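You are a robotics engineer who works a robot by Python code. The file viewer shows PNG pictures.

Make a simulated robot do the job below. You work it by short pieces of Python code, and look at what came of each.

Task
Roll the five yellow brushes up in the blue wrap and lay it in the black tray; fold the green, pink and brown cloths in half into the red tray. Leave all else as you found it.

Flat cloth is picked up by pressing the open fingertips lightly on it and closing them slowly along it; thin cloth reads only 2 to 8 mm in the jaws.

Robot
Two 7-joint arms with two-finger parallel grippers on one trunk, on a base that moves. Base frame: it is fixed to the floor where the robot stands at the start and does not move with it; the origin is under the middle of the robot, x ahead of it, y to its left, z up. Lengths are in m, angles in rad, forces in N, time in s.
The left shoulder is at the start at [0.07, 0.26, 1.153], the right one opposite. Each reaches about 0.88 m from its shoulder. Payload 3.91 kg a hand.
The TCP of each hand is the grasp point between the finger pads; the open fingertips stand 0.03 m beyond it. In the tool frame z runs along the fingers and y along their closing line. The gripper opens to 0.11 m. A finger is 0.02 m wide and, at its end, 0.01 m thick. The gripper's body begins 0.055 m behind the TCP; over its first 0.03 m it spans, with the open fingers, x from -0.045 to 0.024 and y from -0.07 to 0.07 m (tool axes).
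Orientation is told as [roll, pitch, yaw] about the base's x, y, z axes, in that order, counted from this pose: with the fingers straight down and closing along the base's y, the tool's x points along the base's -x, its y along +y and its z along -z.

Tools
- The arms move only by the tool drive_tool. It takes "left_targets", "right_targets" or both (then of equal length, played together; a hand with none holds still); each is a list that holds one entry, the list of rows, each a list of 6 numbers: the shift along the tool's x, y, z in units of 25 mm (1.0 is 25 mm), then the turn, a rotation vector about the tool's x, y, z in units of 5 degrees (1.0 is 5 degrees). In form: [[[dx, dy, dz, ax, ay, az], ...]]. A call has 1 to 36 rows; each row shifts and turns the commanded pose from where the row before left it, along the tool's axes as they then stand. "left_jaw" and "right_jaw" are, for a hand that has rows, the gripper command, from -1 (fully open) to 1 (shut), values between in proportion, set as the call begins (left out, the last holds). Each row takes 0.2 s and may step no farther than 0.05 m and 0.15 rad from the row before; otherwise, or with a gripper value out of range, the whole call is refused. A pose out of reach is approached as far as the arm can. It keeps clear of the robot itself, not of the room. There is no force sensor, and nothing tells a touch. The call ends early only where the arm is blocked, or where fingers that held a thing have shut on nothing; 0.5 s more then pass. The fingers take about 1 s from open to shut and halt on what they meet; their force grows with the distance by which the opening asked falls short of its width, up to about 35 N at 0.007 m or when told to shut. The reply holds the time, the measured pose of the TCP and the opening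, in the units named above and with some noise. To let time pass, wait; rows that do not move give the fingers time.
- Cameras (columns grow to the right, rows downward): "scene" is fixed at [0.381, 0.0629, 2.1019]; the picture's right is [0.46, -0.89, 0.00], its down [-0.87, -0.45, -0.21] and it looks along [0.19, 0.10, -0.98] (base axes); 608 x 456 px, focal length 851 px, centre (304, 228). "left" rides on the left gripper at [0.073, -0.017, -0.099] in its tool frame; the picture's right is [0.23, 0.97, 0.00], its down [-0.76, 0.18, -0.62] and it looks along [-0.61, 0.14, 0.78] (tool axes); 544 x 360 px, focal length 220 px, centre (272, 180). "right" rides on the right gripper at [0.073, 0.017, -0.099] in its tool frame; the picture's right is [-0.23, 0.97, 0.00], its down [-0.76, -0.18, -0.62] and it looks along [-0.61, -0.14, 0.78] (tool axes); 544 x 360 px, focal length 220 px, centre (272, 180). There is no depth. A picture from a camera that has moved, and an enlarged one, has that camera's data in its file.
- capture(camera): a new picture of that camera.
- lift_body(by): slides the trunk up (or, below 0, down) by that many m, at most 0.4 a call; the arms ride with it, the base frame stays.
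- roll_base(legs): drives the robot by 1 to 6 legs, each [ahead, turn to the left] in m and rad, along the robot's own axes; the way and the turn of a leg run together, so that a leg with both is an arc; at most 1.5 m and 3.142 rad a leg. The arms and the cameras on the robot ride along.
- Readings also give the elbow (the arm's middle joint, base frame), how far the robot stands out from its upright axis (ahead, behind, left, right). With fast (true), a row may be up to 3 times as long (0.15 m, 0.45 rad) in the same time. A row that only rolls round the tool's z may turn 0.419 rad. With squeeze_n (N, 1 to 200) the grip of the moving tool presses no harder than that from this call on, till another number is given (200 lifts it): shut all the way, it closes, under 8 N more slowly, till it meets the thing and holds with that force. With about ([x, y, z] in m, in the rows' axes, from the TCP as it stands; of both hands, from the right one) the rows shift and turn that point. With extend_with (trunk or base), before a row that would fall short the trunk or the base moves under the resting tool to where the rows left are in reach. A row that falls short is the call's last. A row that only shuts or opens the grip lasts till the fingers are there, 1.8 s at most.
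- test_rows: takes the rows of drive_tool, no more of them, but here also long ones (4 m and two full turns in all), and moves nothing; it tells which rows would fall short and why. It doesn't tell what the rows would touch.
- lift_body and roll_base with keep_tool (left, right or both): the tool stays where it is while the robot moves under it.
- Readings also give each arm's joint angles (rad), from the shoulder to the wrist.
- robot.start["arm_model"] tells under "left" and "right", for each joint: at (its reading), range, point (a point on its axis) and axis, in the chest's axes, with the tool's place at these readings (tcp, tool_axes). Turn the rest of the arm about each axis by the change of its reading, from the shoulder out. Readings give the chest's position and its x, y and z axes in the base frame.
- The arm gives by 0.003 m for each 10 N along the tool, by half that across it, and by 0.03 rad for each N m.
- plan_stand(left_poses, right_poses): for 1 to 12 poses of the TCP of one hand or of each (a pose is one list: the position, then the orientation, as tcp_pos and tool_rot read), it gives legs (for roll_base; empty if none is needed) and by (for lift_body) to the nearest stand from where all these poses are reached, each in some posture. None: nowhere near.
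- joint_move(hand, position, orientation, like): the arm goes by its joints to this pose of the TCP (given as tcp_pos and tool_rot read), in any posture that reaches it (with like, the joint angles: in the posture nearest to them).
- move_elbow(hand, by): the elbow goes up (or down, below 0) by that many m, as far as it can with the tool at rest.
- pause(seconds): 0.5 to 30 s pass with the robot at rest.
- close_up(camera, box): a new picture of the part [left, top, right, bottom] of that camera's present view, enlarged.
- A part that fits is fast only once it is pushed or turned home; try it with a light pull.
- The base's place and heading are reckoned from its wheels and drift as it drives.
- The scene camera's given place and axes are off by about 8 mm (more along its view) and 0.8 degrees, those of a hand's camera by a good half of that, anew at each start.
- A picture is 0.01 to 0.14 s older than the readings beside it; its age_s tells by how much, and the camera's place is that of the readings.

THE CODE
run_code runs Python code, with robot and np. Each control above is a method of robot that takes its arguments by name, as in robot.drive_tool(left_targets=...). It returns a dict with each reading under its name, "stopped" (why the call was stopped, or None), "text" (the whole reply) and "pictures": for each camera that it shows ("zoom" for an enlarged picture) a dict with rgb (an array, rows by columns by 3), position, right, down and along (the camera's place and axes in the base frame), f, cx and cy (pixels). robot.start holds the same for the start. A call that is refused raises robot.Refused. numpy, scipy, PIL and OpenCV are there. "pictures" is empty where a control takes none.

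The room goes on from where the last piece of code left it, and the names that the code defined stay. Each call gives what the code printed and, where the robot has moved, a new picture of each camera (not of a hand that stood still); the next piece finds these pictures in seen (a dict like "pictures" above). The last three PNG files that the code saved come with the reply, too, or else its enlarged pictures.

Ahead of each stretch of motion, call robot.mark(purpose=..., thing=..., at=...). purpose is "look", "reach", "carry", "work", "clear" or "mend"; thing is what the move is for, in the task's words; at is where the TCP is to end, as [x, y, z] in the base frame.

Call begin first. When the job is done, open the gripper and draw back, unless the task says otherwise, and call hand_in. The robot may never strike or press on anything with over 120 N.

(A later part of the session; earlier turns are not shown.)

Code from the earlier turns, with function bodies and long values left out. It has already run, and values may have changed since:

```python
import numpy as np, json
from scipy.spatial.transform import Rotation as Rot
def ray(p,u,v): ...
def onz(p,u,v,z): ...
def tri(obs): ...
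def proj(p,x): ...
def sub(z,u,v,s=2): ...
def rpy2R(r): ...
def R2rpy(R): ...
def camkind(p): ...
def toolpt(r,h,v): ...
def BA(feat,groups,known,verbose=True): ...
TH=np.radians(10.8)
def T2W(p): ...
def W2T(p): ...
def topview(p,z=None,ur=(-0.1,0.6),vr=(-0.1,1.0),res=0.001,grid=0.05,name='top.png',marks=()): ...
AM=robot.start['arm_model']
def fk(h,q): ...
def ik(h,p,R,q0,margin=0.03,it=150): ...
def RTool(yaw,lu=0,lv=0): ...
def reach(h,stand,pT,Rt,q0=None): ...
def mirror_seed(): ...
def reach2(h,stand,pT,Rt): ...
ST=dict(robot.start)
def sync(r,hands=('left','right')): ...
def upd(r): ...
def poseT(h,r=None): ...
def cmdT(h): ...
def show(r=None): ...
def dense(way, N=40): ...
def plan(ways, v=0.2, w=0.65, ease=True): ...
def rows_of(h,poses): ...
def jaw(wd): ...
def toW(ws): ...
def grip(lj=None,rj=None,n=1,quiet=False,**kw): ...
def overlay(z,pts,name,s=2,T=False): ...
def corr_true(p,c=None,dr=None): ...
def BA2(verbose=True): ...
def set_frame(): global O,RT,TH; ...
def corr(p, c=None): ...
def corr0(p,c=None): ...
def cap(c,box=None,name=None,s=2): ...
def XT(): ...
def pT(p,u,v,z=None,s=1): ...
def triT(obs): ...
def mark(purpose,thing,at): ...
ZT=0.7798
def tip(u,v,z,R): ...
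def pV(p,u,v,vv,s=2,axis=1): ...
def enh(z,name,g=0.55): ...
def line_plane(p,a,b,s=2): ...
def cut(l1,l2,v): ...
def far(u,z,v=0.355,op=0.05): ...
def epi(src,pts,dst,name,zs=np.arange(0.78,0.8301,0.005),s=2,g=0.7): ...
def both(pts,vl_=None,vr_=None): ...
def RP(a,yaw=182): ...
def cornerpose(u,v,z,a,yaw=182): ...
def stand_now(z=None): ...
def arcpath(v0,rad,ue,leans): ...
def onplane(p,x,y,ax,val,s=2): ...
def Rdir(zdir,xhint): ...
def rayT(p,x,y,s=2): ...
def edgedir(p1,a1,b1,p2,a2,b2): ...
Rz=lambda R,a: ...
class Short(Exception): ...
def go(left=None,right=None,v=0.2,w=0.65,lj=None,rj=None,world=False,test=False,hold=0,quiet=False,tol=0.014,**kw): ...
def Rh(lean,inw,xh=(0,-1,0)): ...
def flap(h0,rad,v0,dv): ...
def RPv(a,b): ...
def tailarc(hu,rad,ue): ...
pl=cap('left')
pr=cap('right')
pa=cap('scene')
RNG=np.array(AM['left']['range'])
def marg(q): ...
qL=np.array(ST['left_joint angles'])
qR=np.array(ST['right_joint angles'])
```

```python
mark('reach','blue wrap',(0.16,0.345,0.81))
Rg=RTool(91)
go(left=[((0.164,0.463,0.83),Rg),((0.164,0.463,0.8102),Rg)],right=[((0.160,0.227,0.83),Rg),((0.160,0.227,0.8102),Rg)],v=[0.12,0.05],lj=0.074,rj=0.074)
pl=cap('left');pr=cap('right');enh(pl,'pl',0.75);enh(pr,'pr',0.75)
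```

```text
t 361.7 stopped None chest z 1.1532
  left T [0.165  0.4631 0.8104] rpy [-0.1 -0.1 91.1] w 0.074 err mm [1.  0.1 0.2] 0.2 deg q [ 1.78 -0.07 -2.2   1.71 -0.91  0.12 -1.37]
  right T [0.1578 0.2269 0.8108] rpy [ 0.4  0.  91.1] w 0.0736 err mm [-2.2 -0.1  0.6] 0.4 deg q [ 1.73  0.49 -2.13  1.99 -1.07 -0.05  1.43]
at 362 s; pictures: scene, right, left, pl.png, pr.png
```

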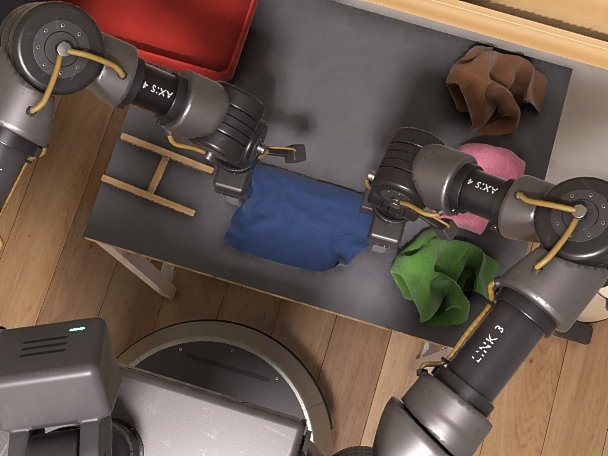

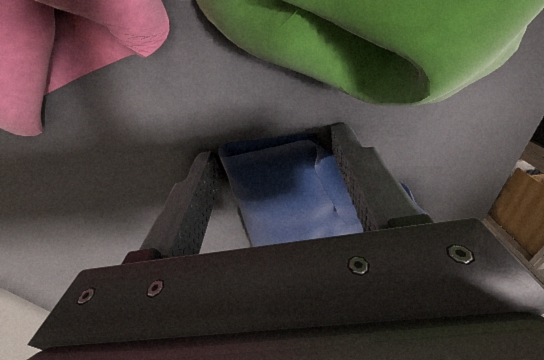

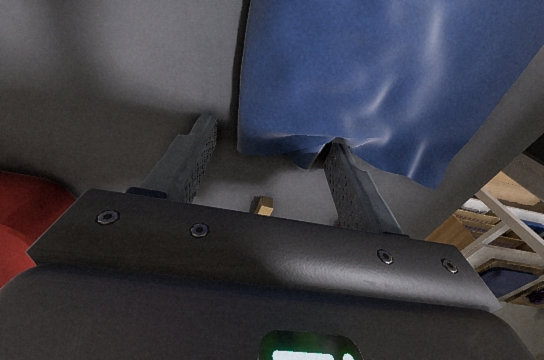

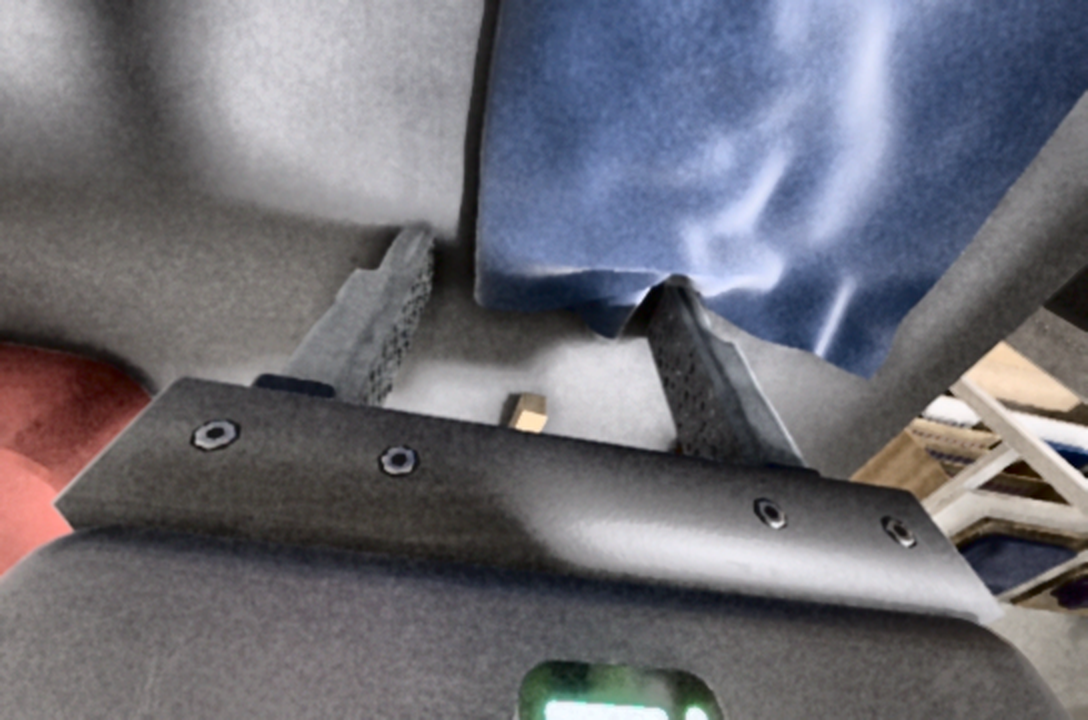

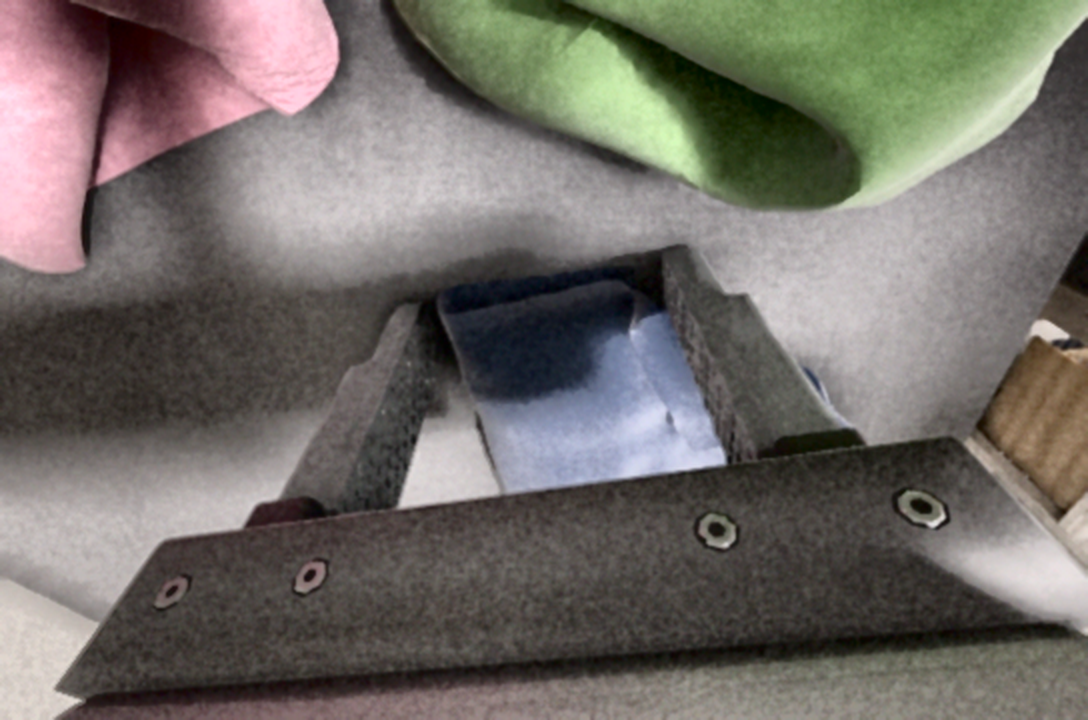

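```python
grip(lj=0,rj=0,n=14,squeeze_n=6)
pl=cap('left');pr=cap('right');enh(pl,'pl',0.75);enh(pr,'pr',0.75)
ps=cap('scene',[210,120,430,300]);a=topview(ps,z=ZT+0.012,ur=(0.02,0.30),vr=(0.17,0.53),res=0.0004,grid=0.02,name='ts.png')
```

```text
t 369.2 stopped None chest z 1.1527
  left T [0.165  0.4629 0.8112] rpy [-0.3 -0.  91.1] w 0.003 err mm [ 1.  -0.1  1. ] 0.3 deg q [ 1.79 -0.06 -2.2   1.72 -0.91  0.12 -1.37]
  right T [0.1577 0.2271 0.8111] rpy [ 0.1 -0.4 90.8] w 0.0032 err mm [-2.3  0.1  0.9] 0.5 deg q [ 1.74  0.49 -2.15  2.   -1.05 -0.06  1.44]
at 369 s; pictures: scene, right, left, pl.png, pr.png, ts.png
```

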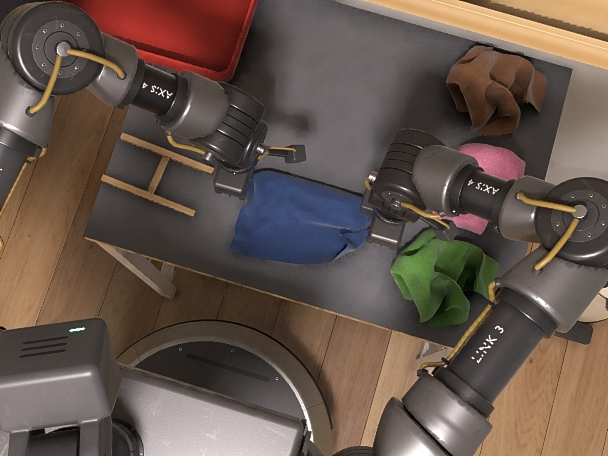

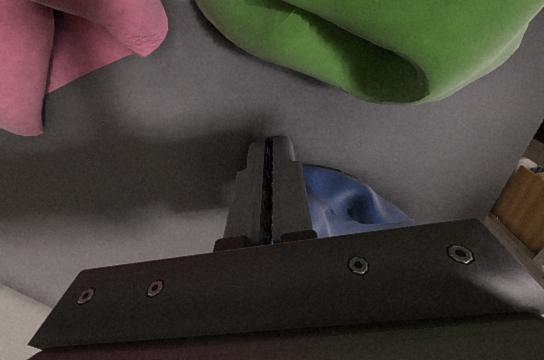

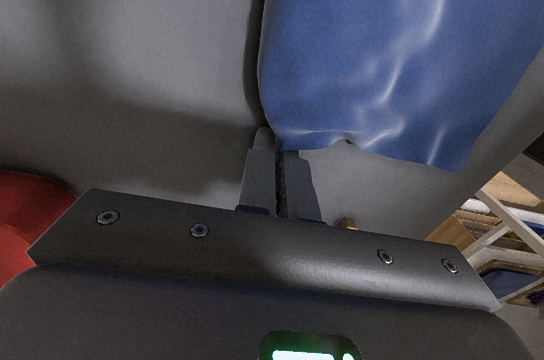

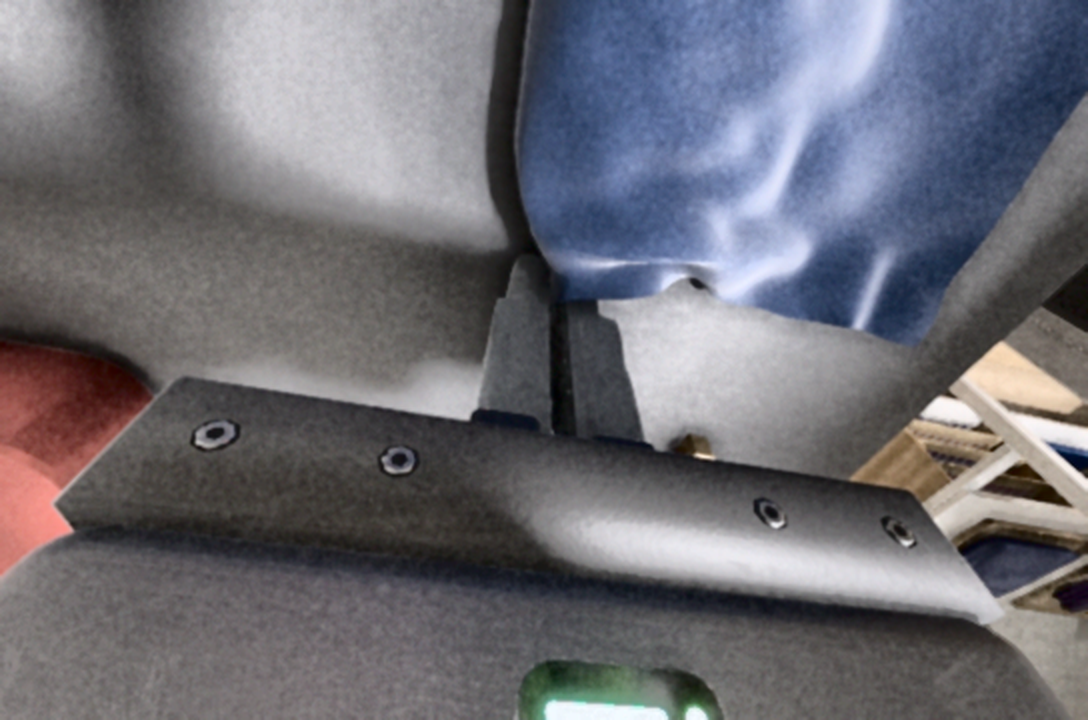

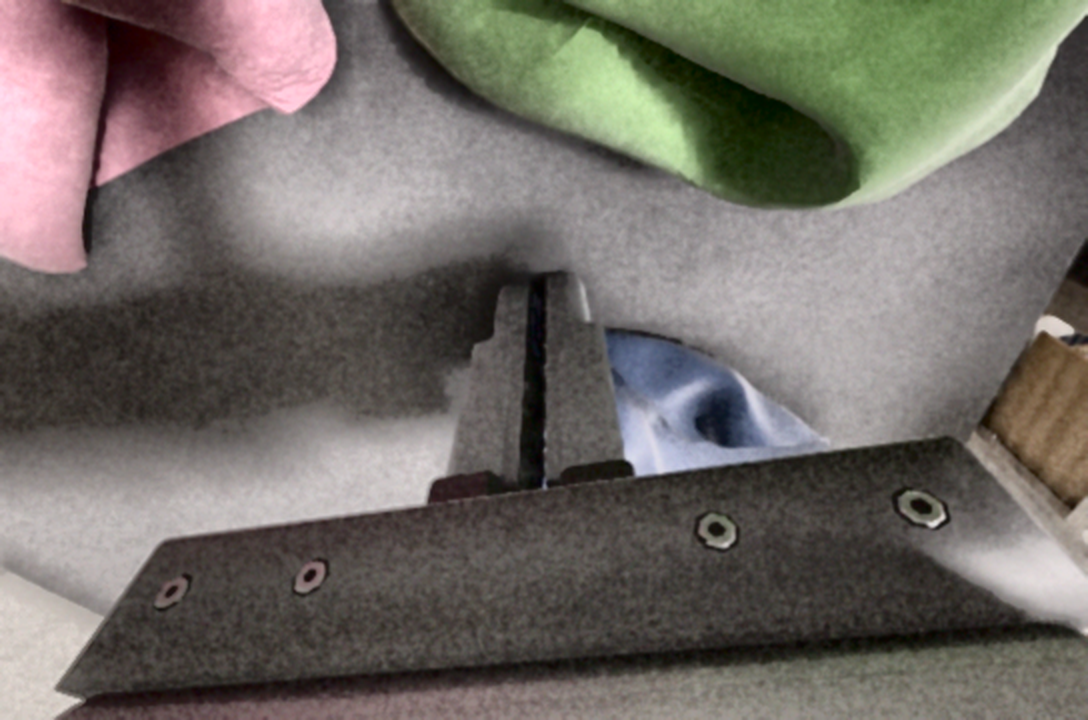

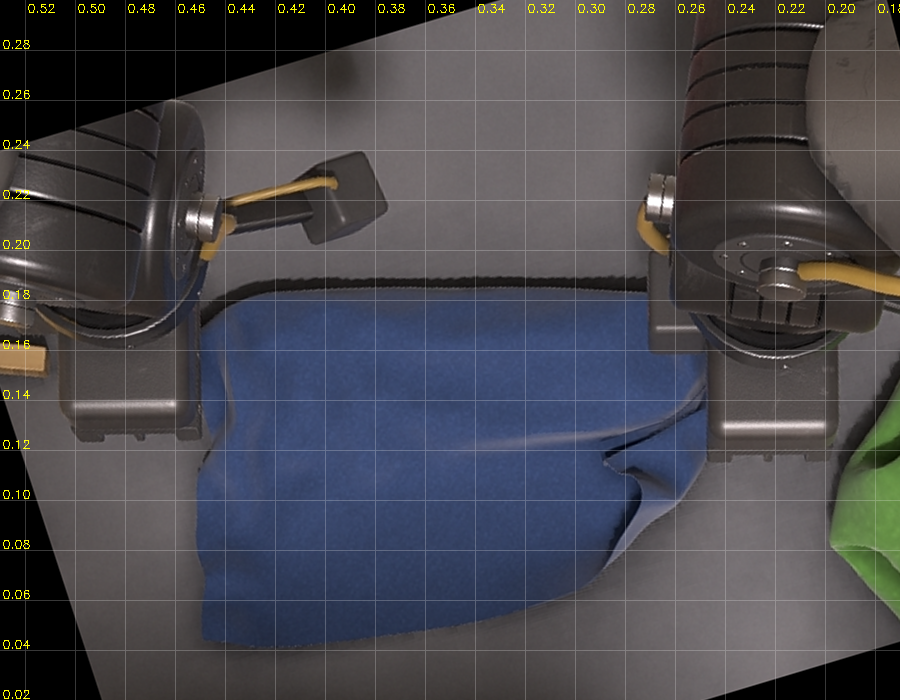

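```python
grip(lj=0,rj=0,n=2,squeeze_n=16)
mark('carry','blue wrap with the five yellow brushes',(0.315,1.015,0.815))
go(left=[((0.164,0.4615,0.845),Rg)],right=[((0.160,0.2285,0.845),Rg)],v=0.04)
pl=cap('left');pr=cap('right');enh(pl,'pl',0.75);enh(pr,'pr',0.75)
ps=cap('scene',[210,120,430,300]);a=topview(ps,z=ZT+0.03,ur=(0.02,0.30),vr=(0.17,0.53),res=0.0004,grid=0.02,name='ts.png')
```

```text
t 370.1 stopped None chest z 1.1527
  left T [0.165  0.4629 0.8112] rpy [-0.3 -0.  91.1] w 0.0028 err mm [ 1.  -0.1  1. ] 0.3 deg q [ 1.79 -0.06 -2.2   1.72 -0.91  0.12 -1.37]
  right T [0.1578 0.2273 0.8111] rpy [ 0.3  0.1 90.7] w 0.0032 err mm [-2.2  0.3  0.9] 0.5 deg q [ 1.74  0.48 -2.15  1.99 -1.06 -0.05  1.44]
t 371.7 stopped None chest z 1.1527
  left T [0.1646 0.4616 0.8457] rpy [-0.3 -0.1 91.1] w 0.0028 err mm [0.6 0.1 0.7] 0.3 deg q [ 1.86 -0.05 -2.15  1.76 -0.94  0.17 -1.35]
  right T [0.1578 0.2281 0.8449] rpy [ 0.4  0.1 90.7] w 0.003 err mm [-2.2 -0.4 -0.1] 0.5 deg q [ 1.81  0.5  -2.11  2.04 -1.1   0.01  1.47]
at 372 s; pictures: scene, right, left, pl.png, pr.png, ts.png
```

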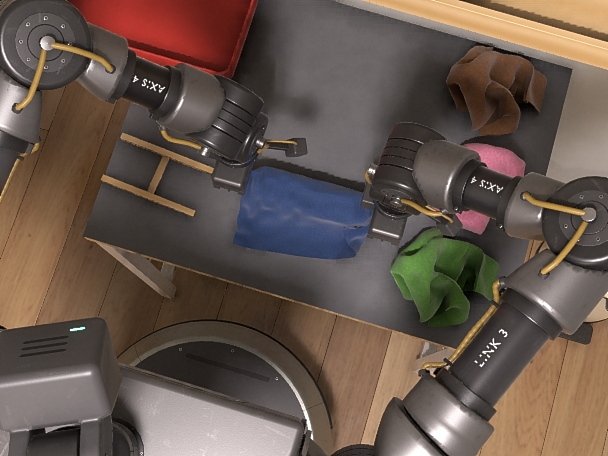

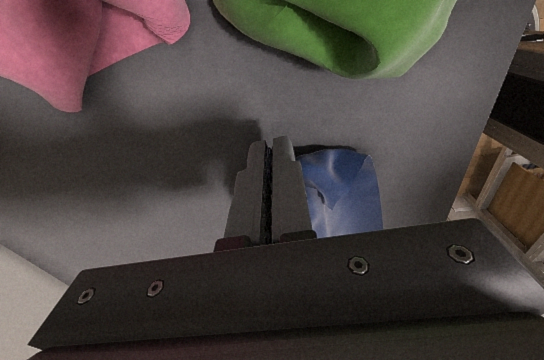

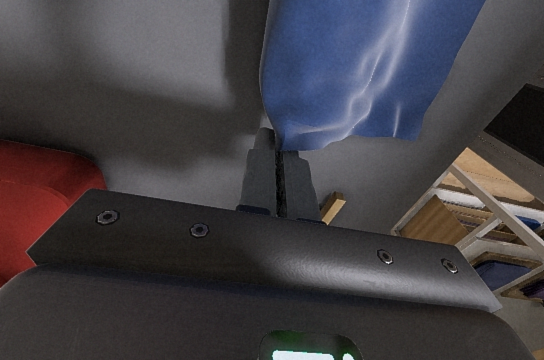

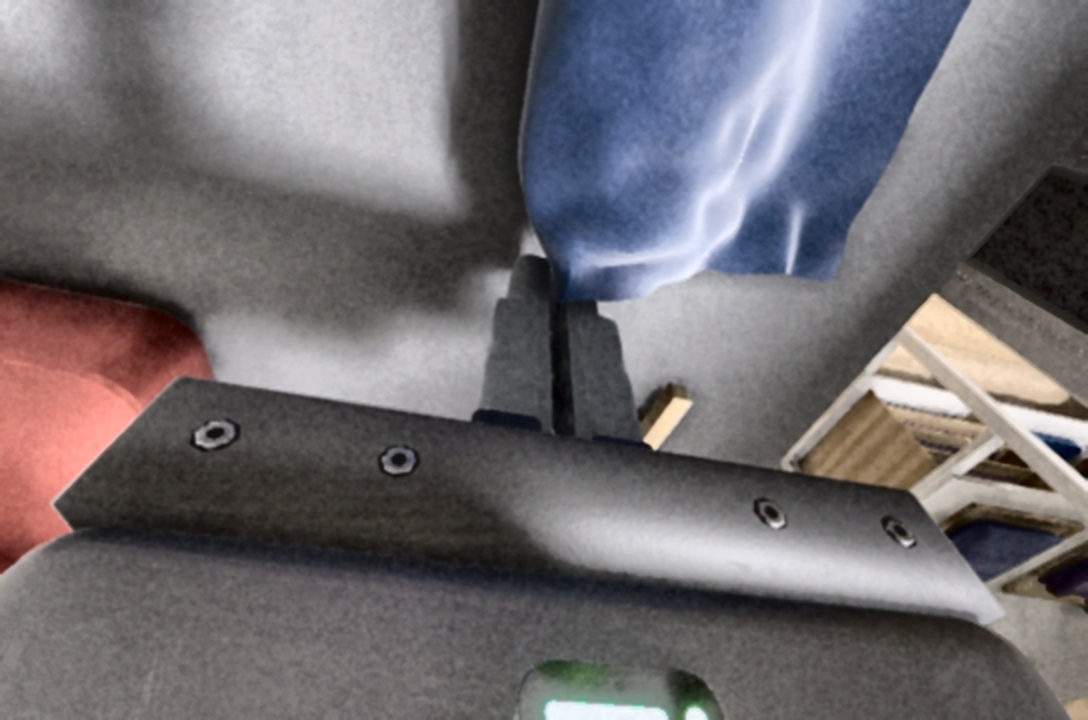

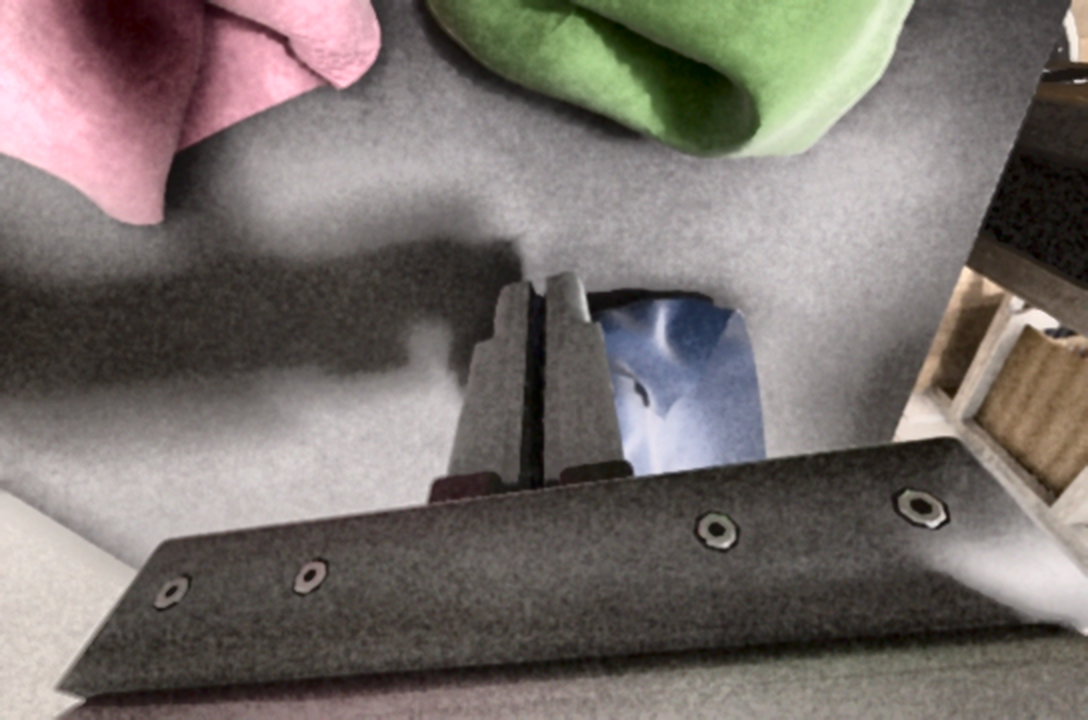

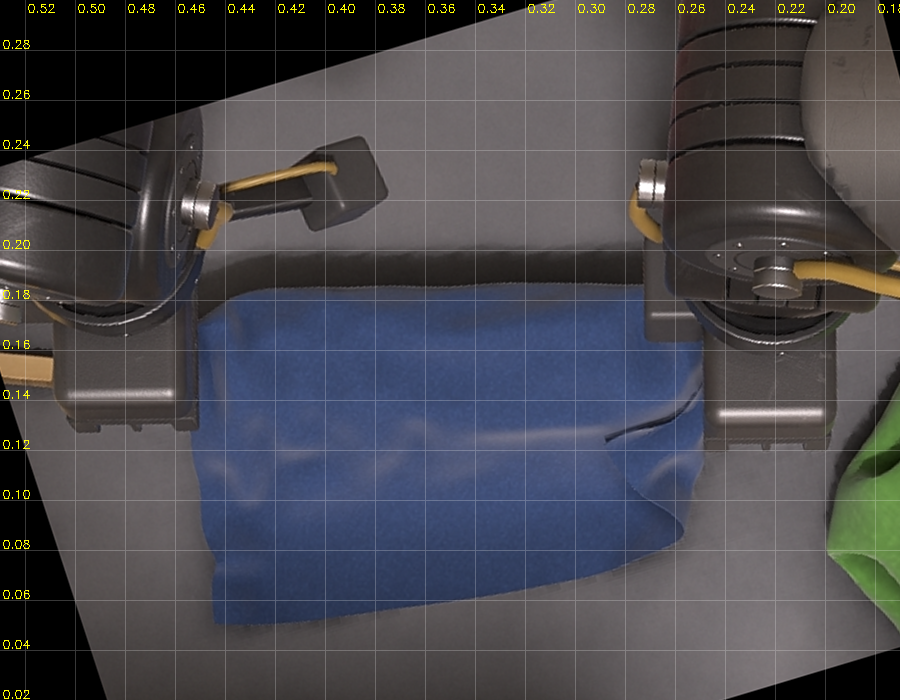

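```python
Rg=RTool(91)
L=[((0.164,0.4615,0.90),Rg),((0.160,0.475,0.945),Rg),((0.15,0.53,0.975),Rg)]
R=[((0.160,0.2285,0.90),Rg),((0.156,0.242,0.945),Rg),((0.146,0.297,0.975),Rg)]
r=go(left=L,right=R,v=0.08,test=True)
if 'every row' in r['text']:
    go(left=L,right=R,v=0.08)
    print(W2T(ST['left_elbow']),W2T(ST['right_elbow']),ST['stands out'])
    pl=cap('left');pr=cap('right');enh(pl,'pl',0.75);enh(pr,'pr',0.75)
    ps=cap('scene',[150,80,430,300]);enh(ps,'ps',0.8)
```

```text
12 rows: every row is in reach
t 374.6 stopped None chest z 1.1543
  left T [0.1504 0.5296 0.9756] rpy [-0.3 -0.1 91.1] w 0.0028 err mm [ 0.4 -0.4  0.6] 0.3 deg q [ 2.13  0.18 -2.05  2.   -1.01  0.35 -1.34]
  right T [0.1449 0.2958 0.9751] rpy [ 0.5 -0.2 90.8] w 0.003 err mm [-1.1 -1.2  0.1] 0.6 deg q [ 2.05  0.38 -1.93  2.09 -1.19  0.3   1.69]
[0.095  0.7434 1.343 ] [0.0974 0.0715 1.312 ] [0.51, 0.28, 0.37, 0.44]
at 375 s; pictures: scene, right, left, pl.png, pr.png, ps.png
```

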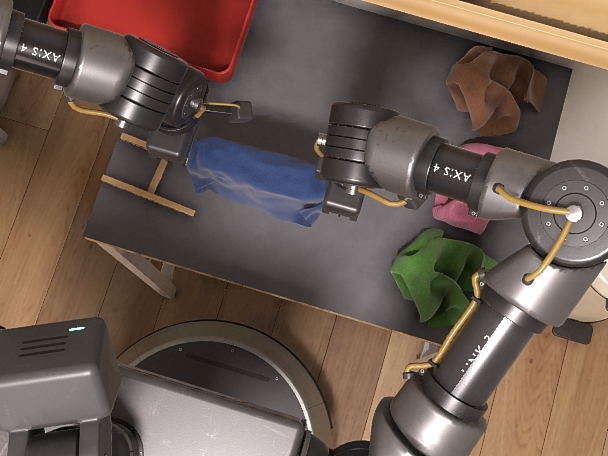

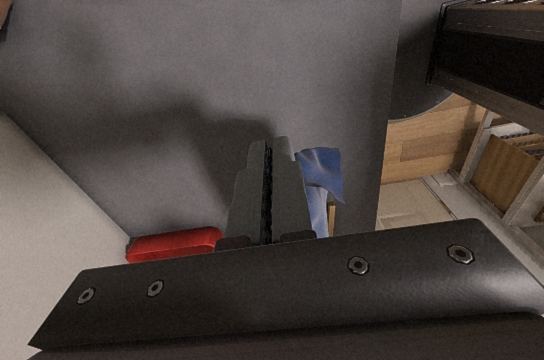

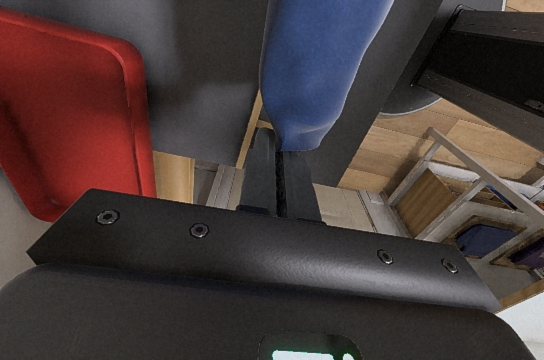

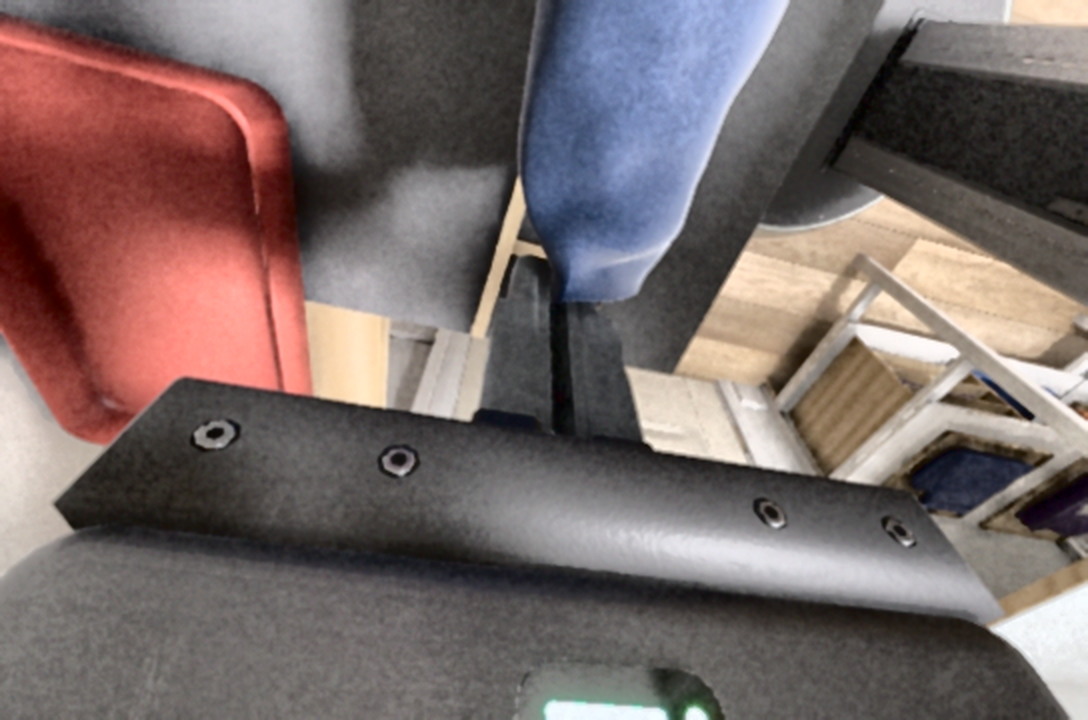

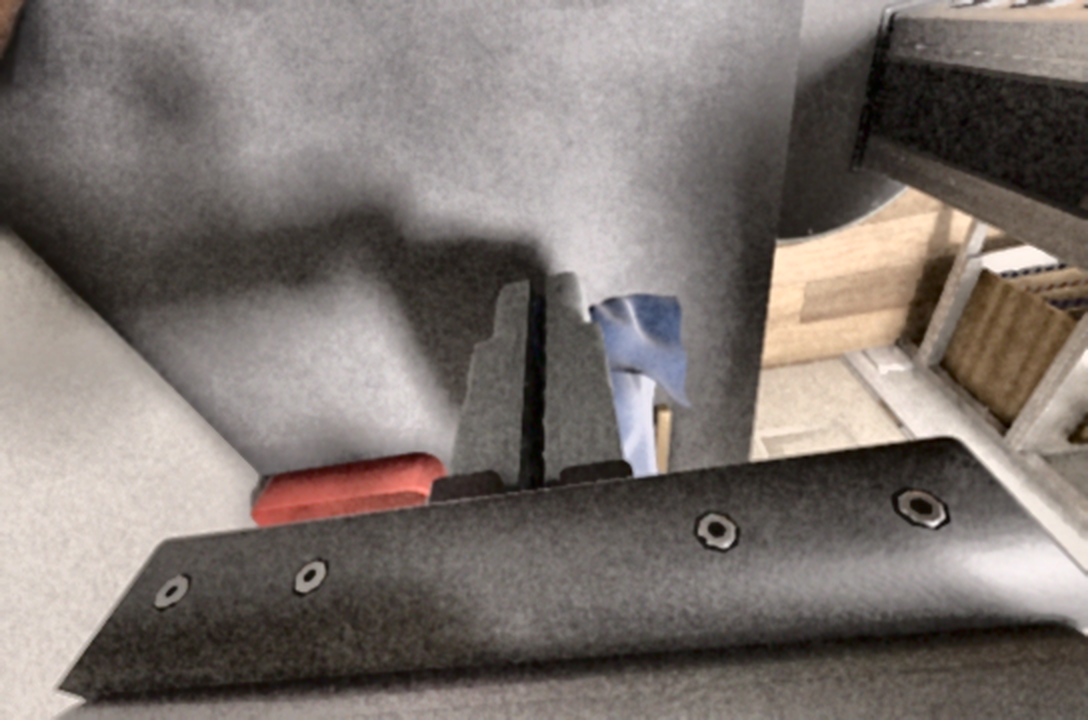

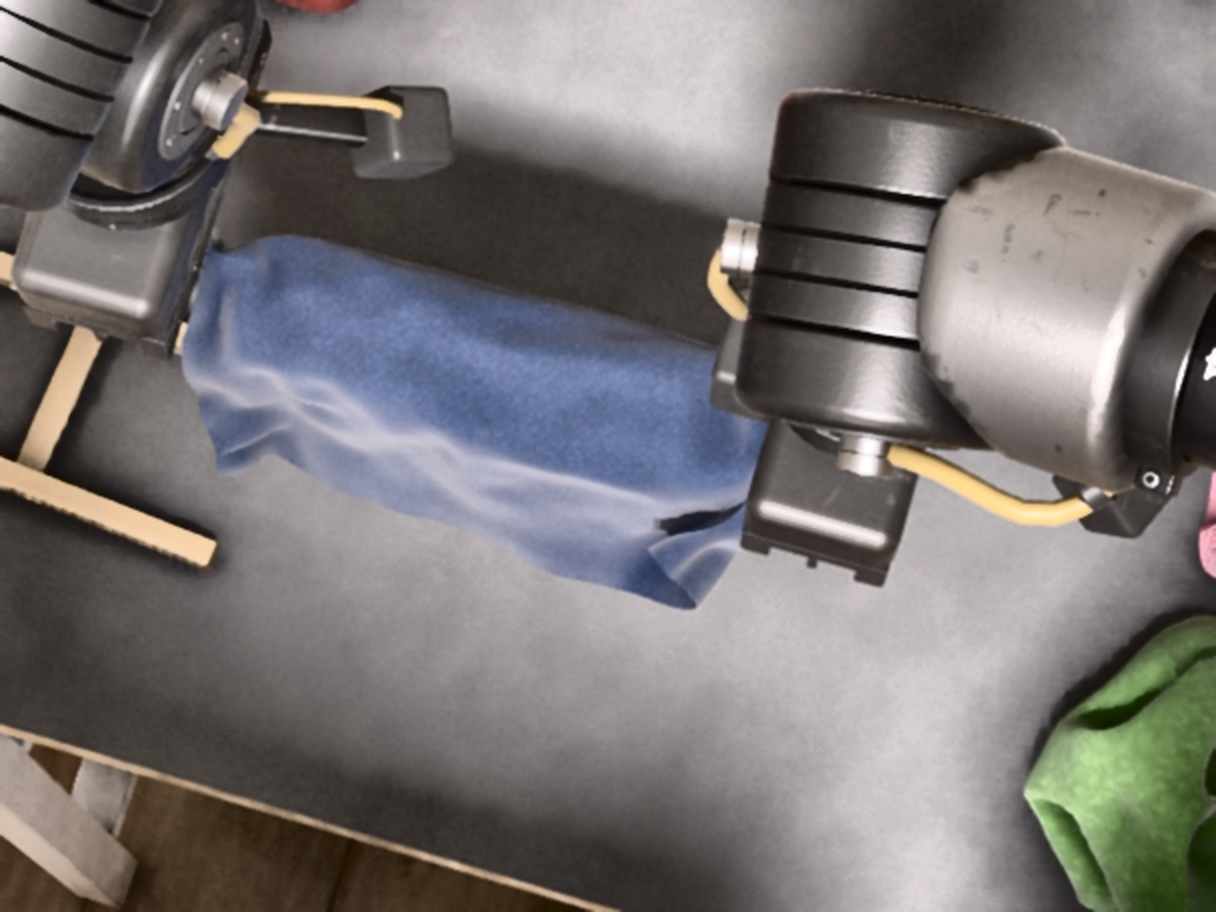

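```python
for n,(x,y) in dict(leg1=(862,258),leg2=(780,408),corner=(765,385),door=(715,380),d2=(640,370),base=(820,225),base2=(870,208)).items(): print(n,pT(pl,x/2,y/2,0.0,1))
for n,(x,y) in dict(leg1=(980,225),leg2=(920,362),corner=(895,345),door=(845,352),d2=(765,370)).items(): print('r',n,pT(pr,x/2,y/2,0.0,1))
z1=cap('left',[360,60,544,360]);enh(z1,'z1',0.8)
z2=cap('right',[370,0,544,300]);enh(z2,'z2',0.8)
a=topview(pl,z=0.0,ur=(-1.3,0.6),vr=(0.0,1.6),res=0.002,grid=0.1,name='fl.png')
```

```text
leg1 [-0.7596  0.7529  0.    ]
leg2 [-0.8615  1.2938  0.    ]
corner [-0.7554  1.2129  0.    ]
door [-0.5878  1.233   0.    ]
d2 [-0.338   1.2529  0.    ]
base [-0.598   0.7018  0.    ]
base2 [-0.6897  0.635   0.    ]
r leg1 [-0.8477  0.8721  0.    ]
r leg2 [-0.8382  1.3216  0.    ]
r corner [-0.7432  1.2327  0.    ]
r door [-0.6002  1.2288  0.    ]
r d2 [-0.3667  1.2513  0.    ]
at 375 s; pictures: z1.png, z2.png, fl.png
```

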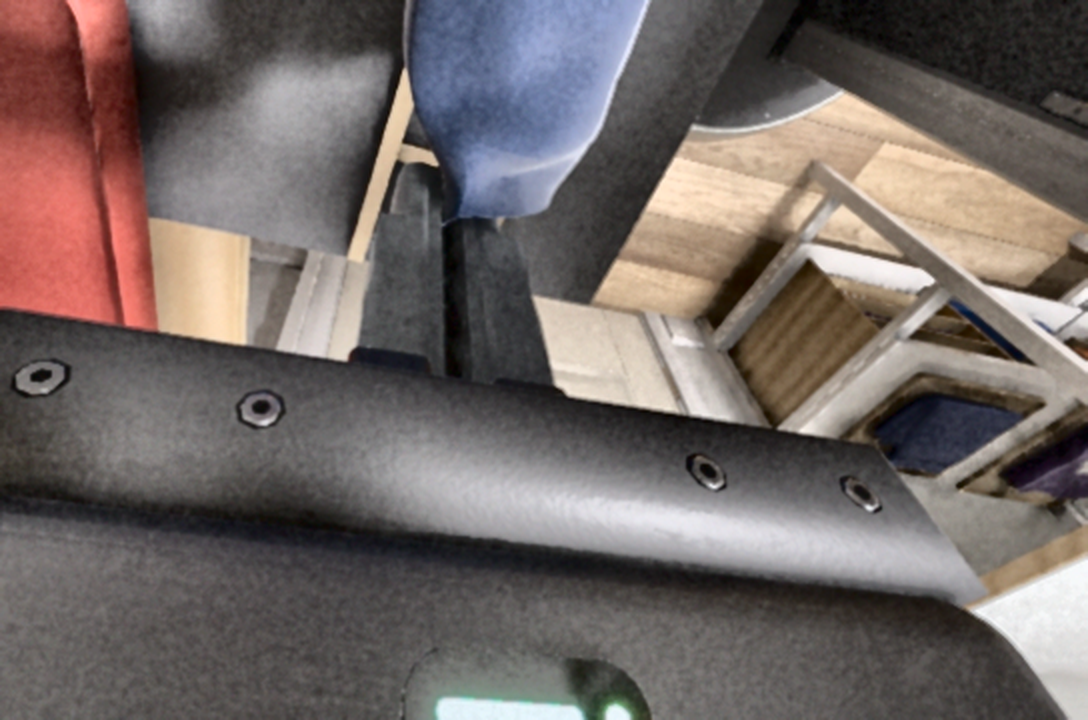

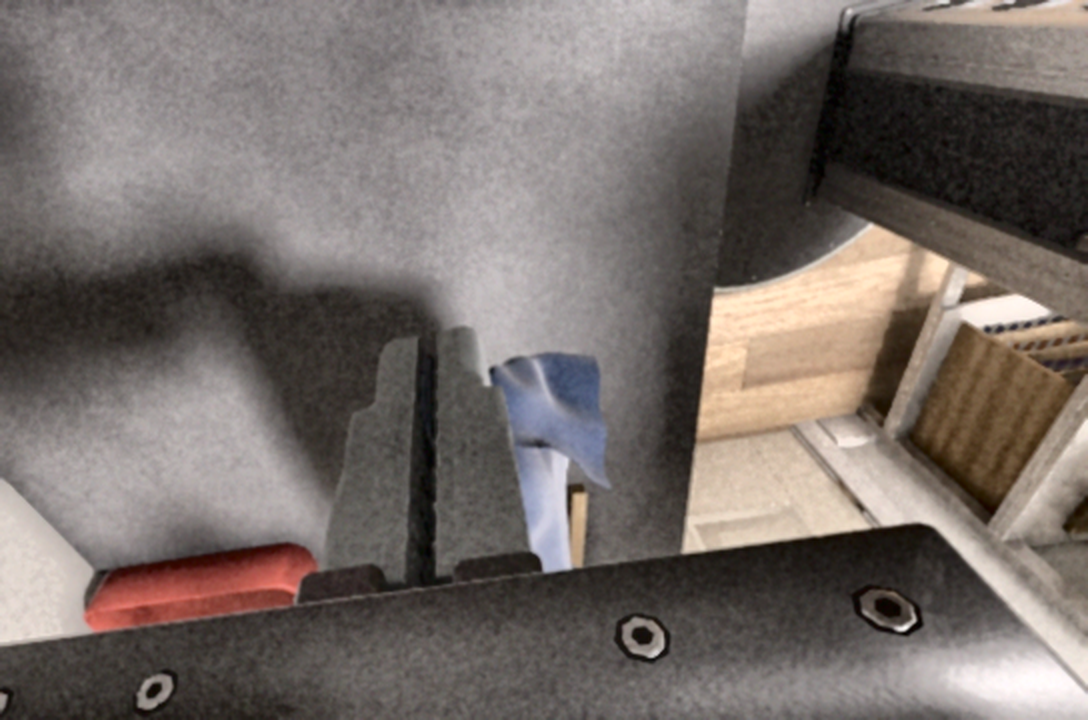

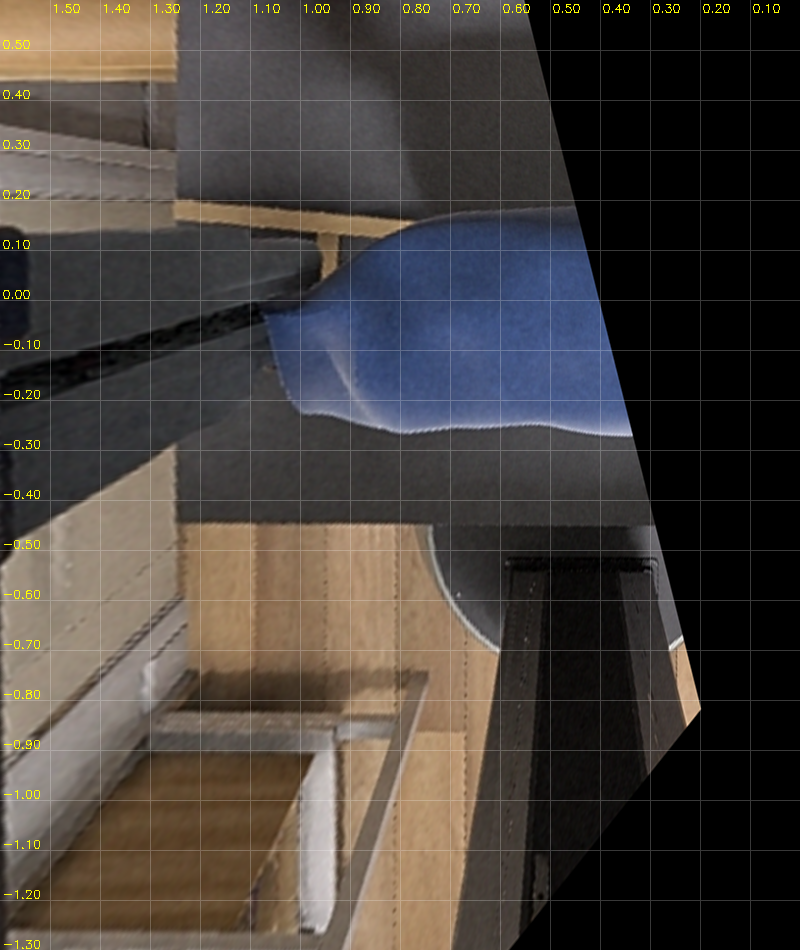

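```python
mark('carry','blue wrap with the five yellow brushes',(0.315,1.015,0.815))
r=robot.roll_base(legs=[[-0.18,-0.95],[0.0,1.525]]);upd(r);sync(r)
print(r['stopped'],np.round(stand_now(),3));show();print(W2T(ST['left_elbow']),W2T(ST['right_elbow']))
```

```text
None [-0.46   0.522 34.111  1.154]
t 432.2 stopped None chest z 1.1543
  left T [-0.1359  0.8482  0.9754] rpy [ -0.3   0.  125.2] w 0.0026 err mm [0. 0. 0.] 0.0 deg q [ 2.13  0.18 -2.05  2.   -1.01  0.35 -1.34]
  right T [-0.0102  0.6518  0.9753] rpy [  0.5  -0.2 124.9] w 0.0028 err mm [0. 0. 0.] 0.0 deg q [ 2.05  0.37 -1.93  2.1  -1.19  0.3   1.69]
[-0.3014  0.9939  1.343 ] [0.0774 0.439  1.312 ]
at 432 s; pictures: scene, right, left
```

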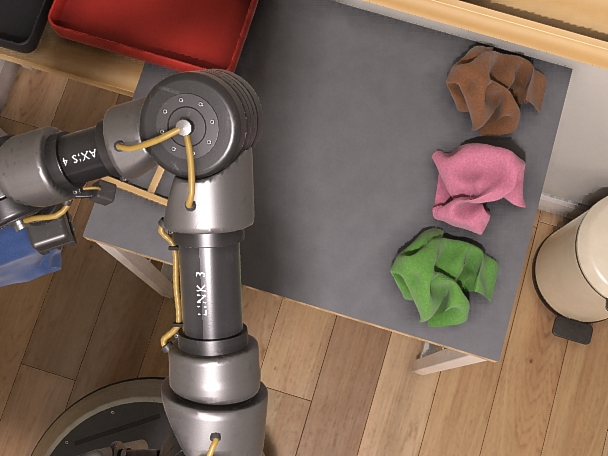

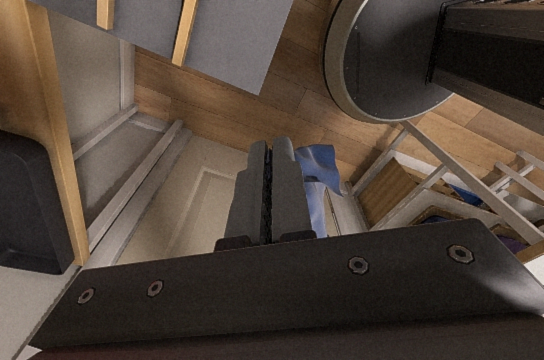

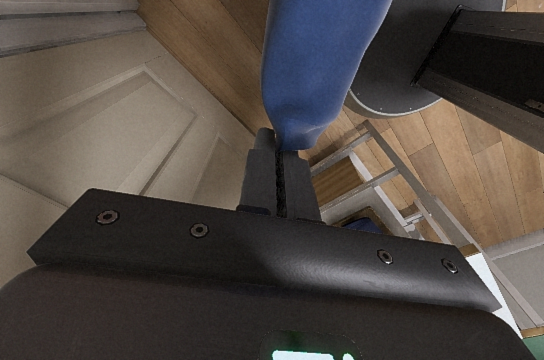

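```python
SF=(-0.272,0.613,17.5,1.154)
def pinchpose(P,R,d=0.02): return (np.array(P,float)-d*R[:,2],R)
def S2S(pose,a,b):
    Ra=Rot.from_euler('z',a[2],degrees=True).as_matrix();Rb=Rot.from_euler('z',b[2],degrees=True).as_matrix()
    return (Rb@Ra.T@(np.array(pose[0])-[a[0],a[1],0])+[b[0],b[1],0],Rb@Ra.T@pose[1])
qL=np.array(ST['left_joint angles']);qR=np.array(ST['right_joint angles'])
for lu,lvl,lvr in[(28,8,20),(32,10,20),(36,10,22)]:
    print(lu,lvl,lvr)
    ql,qr=qL,qR
    for (u,v,z) in[(0.24,0.90,0.945),(0.30,0.97,0.93),(0.385,1.015,0.89),(0.32,1.015,0.80)]:
        pL=pinchpose((u,v+0.116,z),RTool(91,lu,lvl));pR=pinchpose((u,v-0.116,z),RTool(91,lu,lvr))
        ql,el_,El=reach('left',SF,*pL,ql);qr,er_,Er=reach('right',SF,*pR,qr)
        print('  ',(u,v,z),'L %.3f'%el_,np.round(ql,2),np.round(El,2),'R %.3f'%er_,np.round(qr,2),np.round(Er,2))
```

```text
28 8 20
   (0.24, 0.9, 0.945) L 0.000 [ 2.11  0.48 -2.29  1.93 -0.87 -0.2  -2.06] [-0.04  1.12  1.31] R 0.000 [ 1.95  0.04 -1.92  1.95 -1.13 -0.37  2.18] [0.21 0.5  1.28]
   (0.3, 0.97, 0.93) L 0.000 [ 2.01  0.5  -2.33  1.59 -0.77 -0.06 -2.34] [-0.03  1.13  1.28] R 0.000 [ 1.86 -0.06 -1.95  1.54 -1.02 -0.28  1.89] [0.2  0.54 1.25]
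   (0.385, 1.015, 0.89) L 0.000 [ 1.81  0.34 -2.36  1.04 -0.67  0.17 -2.54] [0.03 1.09 1.22] R 0.000 [ 1.72 -0.19 -2.04  1.   -0.86 -0.1   1.56] [0.19 0.59 1.19]
   (0.32, 1.015, 0.8) L 0.000 [ 1.72  0.48 -2.37  1.31 -0.56 -0.09 -2.51] [-0.    1.13  1.18] R 0.000 [ 1.58 -0.21 -2.08  1.16 -0.83 -0.33  1.68] [0.19 0.59 1.14]
32 10 20
   (0.24, 0.9, 0.945) L 0.000 [ 2.11  0.48 -2.3   1.98 -0.87 -0.32 -2.03] [-0.04  1.12  1.31] R 0.000 [ 1.96  0.   -1.95  1.98 -1.17 -0.44  2.25] [0.2  0.52 1.29]
   (0.3, 0.97, 0.93) L 0.000 [ 2.01  0.52 -2.33  1.65 -0.75 -0.18 -2.33] [-0.03  1.14  1.28] R 0.000 [ 1.86 -0.08 -1.96  1.56 -1.04 -0.36  1.93] [0.2  0.55 1.25]
   (0.385, 1.015, 0.89) L 0.000 [ 1.82  0.38 -2.34  1.14 -0.63  0.04 -2.52] [0.02 1.1  1.22] R 0.000 [ 1.72 -0.19 -2.05  1.05 -0.86 -0.2   1.59] [0.19 0.59 1.19]
   (0.32, 1.015, 0.8) L 0.000 [ 1.72  0.51 -2.37  1.38 -0.52 -0.21 -2.51] [-0.01  1.14  1.18] R 0.000 [ 1.58 -0.22 -2.1   1.18 -0.83 -0.41  1.71] [0.19 0.6  1.14]
36 10 22
   (0.24, 0.9, 0.945) L 0.000 [ 2.09  0.5  -2.3   2.02 -0.85 -0.42 -2.02] [-0.04  1.13  1.31] R 0.000 [ 1.96 -0.02 -1.97  2.02 -1.2  -0.54  2.33] [0.2  0.53 1.28]
   (0.3, 0.97, 0.93) L 0.000 [ 2.    0.56 -2.31  1.7  -0.71 -0.28 -2.34] [-0.04  1.15  1.27] R 0.000 [ 1.85 -0.08 -1.97  1.61 -1.05 -0.47  1.97] [0.2  0.55 1.25]
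   (0.385, 1.015, 0.89) L 0.000 [ 1.81  0.43 -2.32  1.21 -0.58 -0.06 -2.53] [0.01 1.12 1.22] R 0.000 [ 1.71 -0.17 -2.05  1.12 -0.83 -0.32  1.62] [0.2  0.58 1.19]
   (0.32, 1.015, 0.8) L 0.000 [ 1.7   0.55 -2.36  1.42 -0.45 -0.29 -2.54] [-0.02  1.15  1.18] R 0.000 [ 1.57 -0.21 -2.11  1.23 -0.81 -0.53  1.73] [0.19 0.6  1.14]
at 432 s; pictures: none, as the robot has not moved
```

```python
SN=stand_now()
u,v,z=0.235,0.925,0.935
pL=S2S(pinchpose((u,v+0.116,z),RTool(91,30,8)),SF,SN);pR=S2S(pinchpose((u,v-0.116,z),RTool(91,30,22)),SF,SN)
from scipy.spatial.transform import Slerp
def pinch_of(pose,d=0.02): return pose[0]+d*pose[1][:,2]
def pair_path(a,b,n=4):
    # a,b: (left pose,right pose); keeps the distance of the pinch points
    out=([],[])
    ca=(pinch_of(a[0])+pinch_of(a[1]))/2;cb=(pinch_of(b[0])+pinch_of(b[1]))/2
    da=pinch_of(a[0])-pinch_of(a[1]);db=pinch_of(b[0])-pinch_of(b[1])
    for t in np.arange(1,n+1)/n:
        c=ca+(cb-ca)*t;d=da+(db-da)*t;d=d/np.linalg.norm(d)*(np.linalg.norm(da)*(1-t)+np.linalg.norm(db)*t)
        for i,s in((0,0.5),(1,-0.5)):
            R=Slerp([0,1],Rot.from_matrix([a[i][1],b[i][1]]))(t).as_matrix();out[i].append(pinchpose(c+s*d,R))
    return out
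a=(cmdT('left'),cmdT('right'));print(np.linalg.norm(pinch_of(a[0])-pinch_of(a[1])),pL[0],pR[0])
L,R=pair_path(a,(pL,pR))
r=go(left=L,right=R,v=0.08,w=0.3,test=True)
if 'every row' in r['text']:
    go(left=L,right=R,v=0.08,w=0.3)
    print(W2T(ST['left_elbow']),W2T(ST['right_elbow']))
    for h in('left','right'): print(h,'elbow at final stand',S2S((W2T(ST[h+'_elbow']),np.eye(3)),stand_now(),SF)[0])
```

```text
0.23305597859532085 [-0.1053  1.072   0.9521] [-0.0375  0.8454  0.9509]
16 rows: every row is in reach
t 438.4 stopped None chest z 1.1535
  left T [-0.1055  1.0717  0.9519] rpy [-30.4  -7.  109.7] w 0.0026 err mm [-0.2 -0.3 -0.2] 0.2 deg q [ 2.02  0.6  -2.18  1.94 -0.94 -0.29 -2.16]
  right T [-0.0368  0.8449  0.9507] rpy [-31.9 -20.5 113.5] w 0.0028 err mm [ 0.7 -0.5 -0.2] 0.2 deg q [ 1.92 -0.02 -1.93  1.92 -1.13 -0.44  2.21]
[-0.4078  1.1064  1.279 ] [0.0218 0.5773 1.271 ]
left elbow at final stand [-0.055   1.1579  1.279 ]
right elbow at final stand [0.2055 0.5281 1.271 ]
at 438 s; pictures: scene, right, left
```

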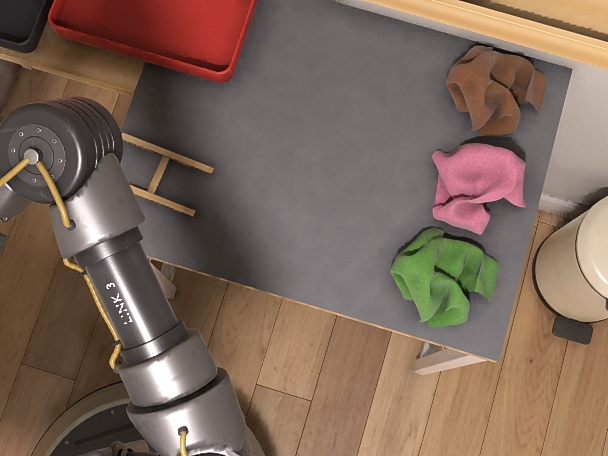

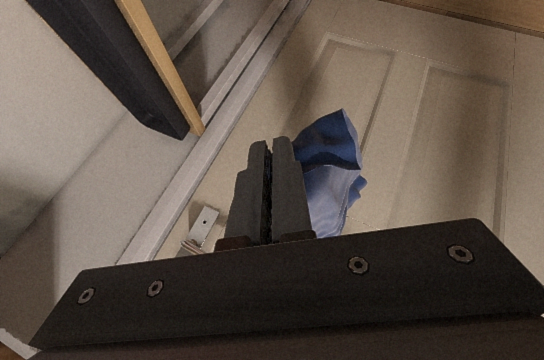

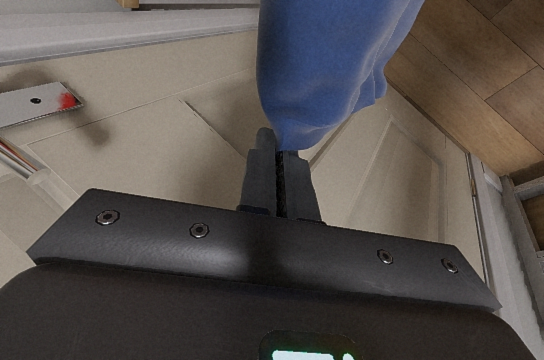

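```python
pl=cap('left');pr=cap('right');enh(pl,'pl',0.7);enh(pr,'pr',0.7)
print(W2T(pl['position']),W2T(pr['position']))
```

```text
[-0.1106  0.9814  1.0366] [-0.0599  0.7317  0.9948]
at 438 s; pictures: pl.png, pr.png
```

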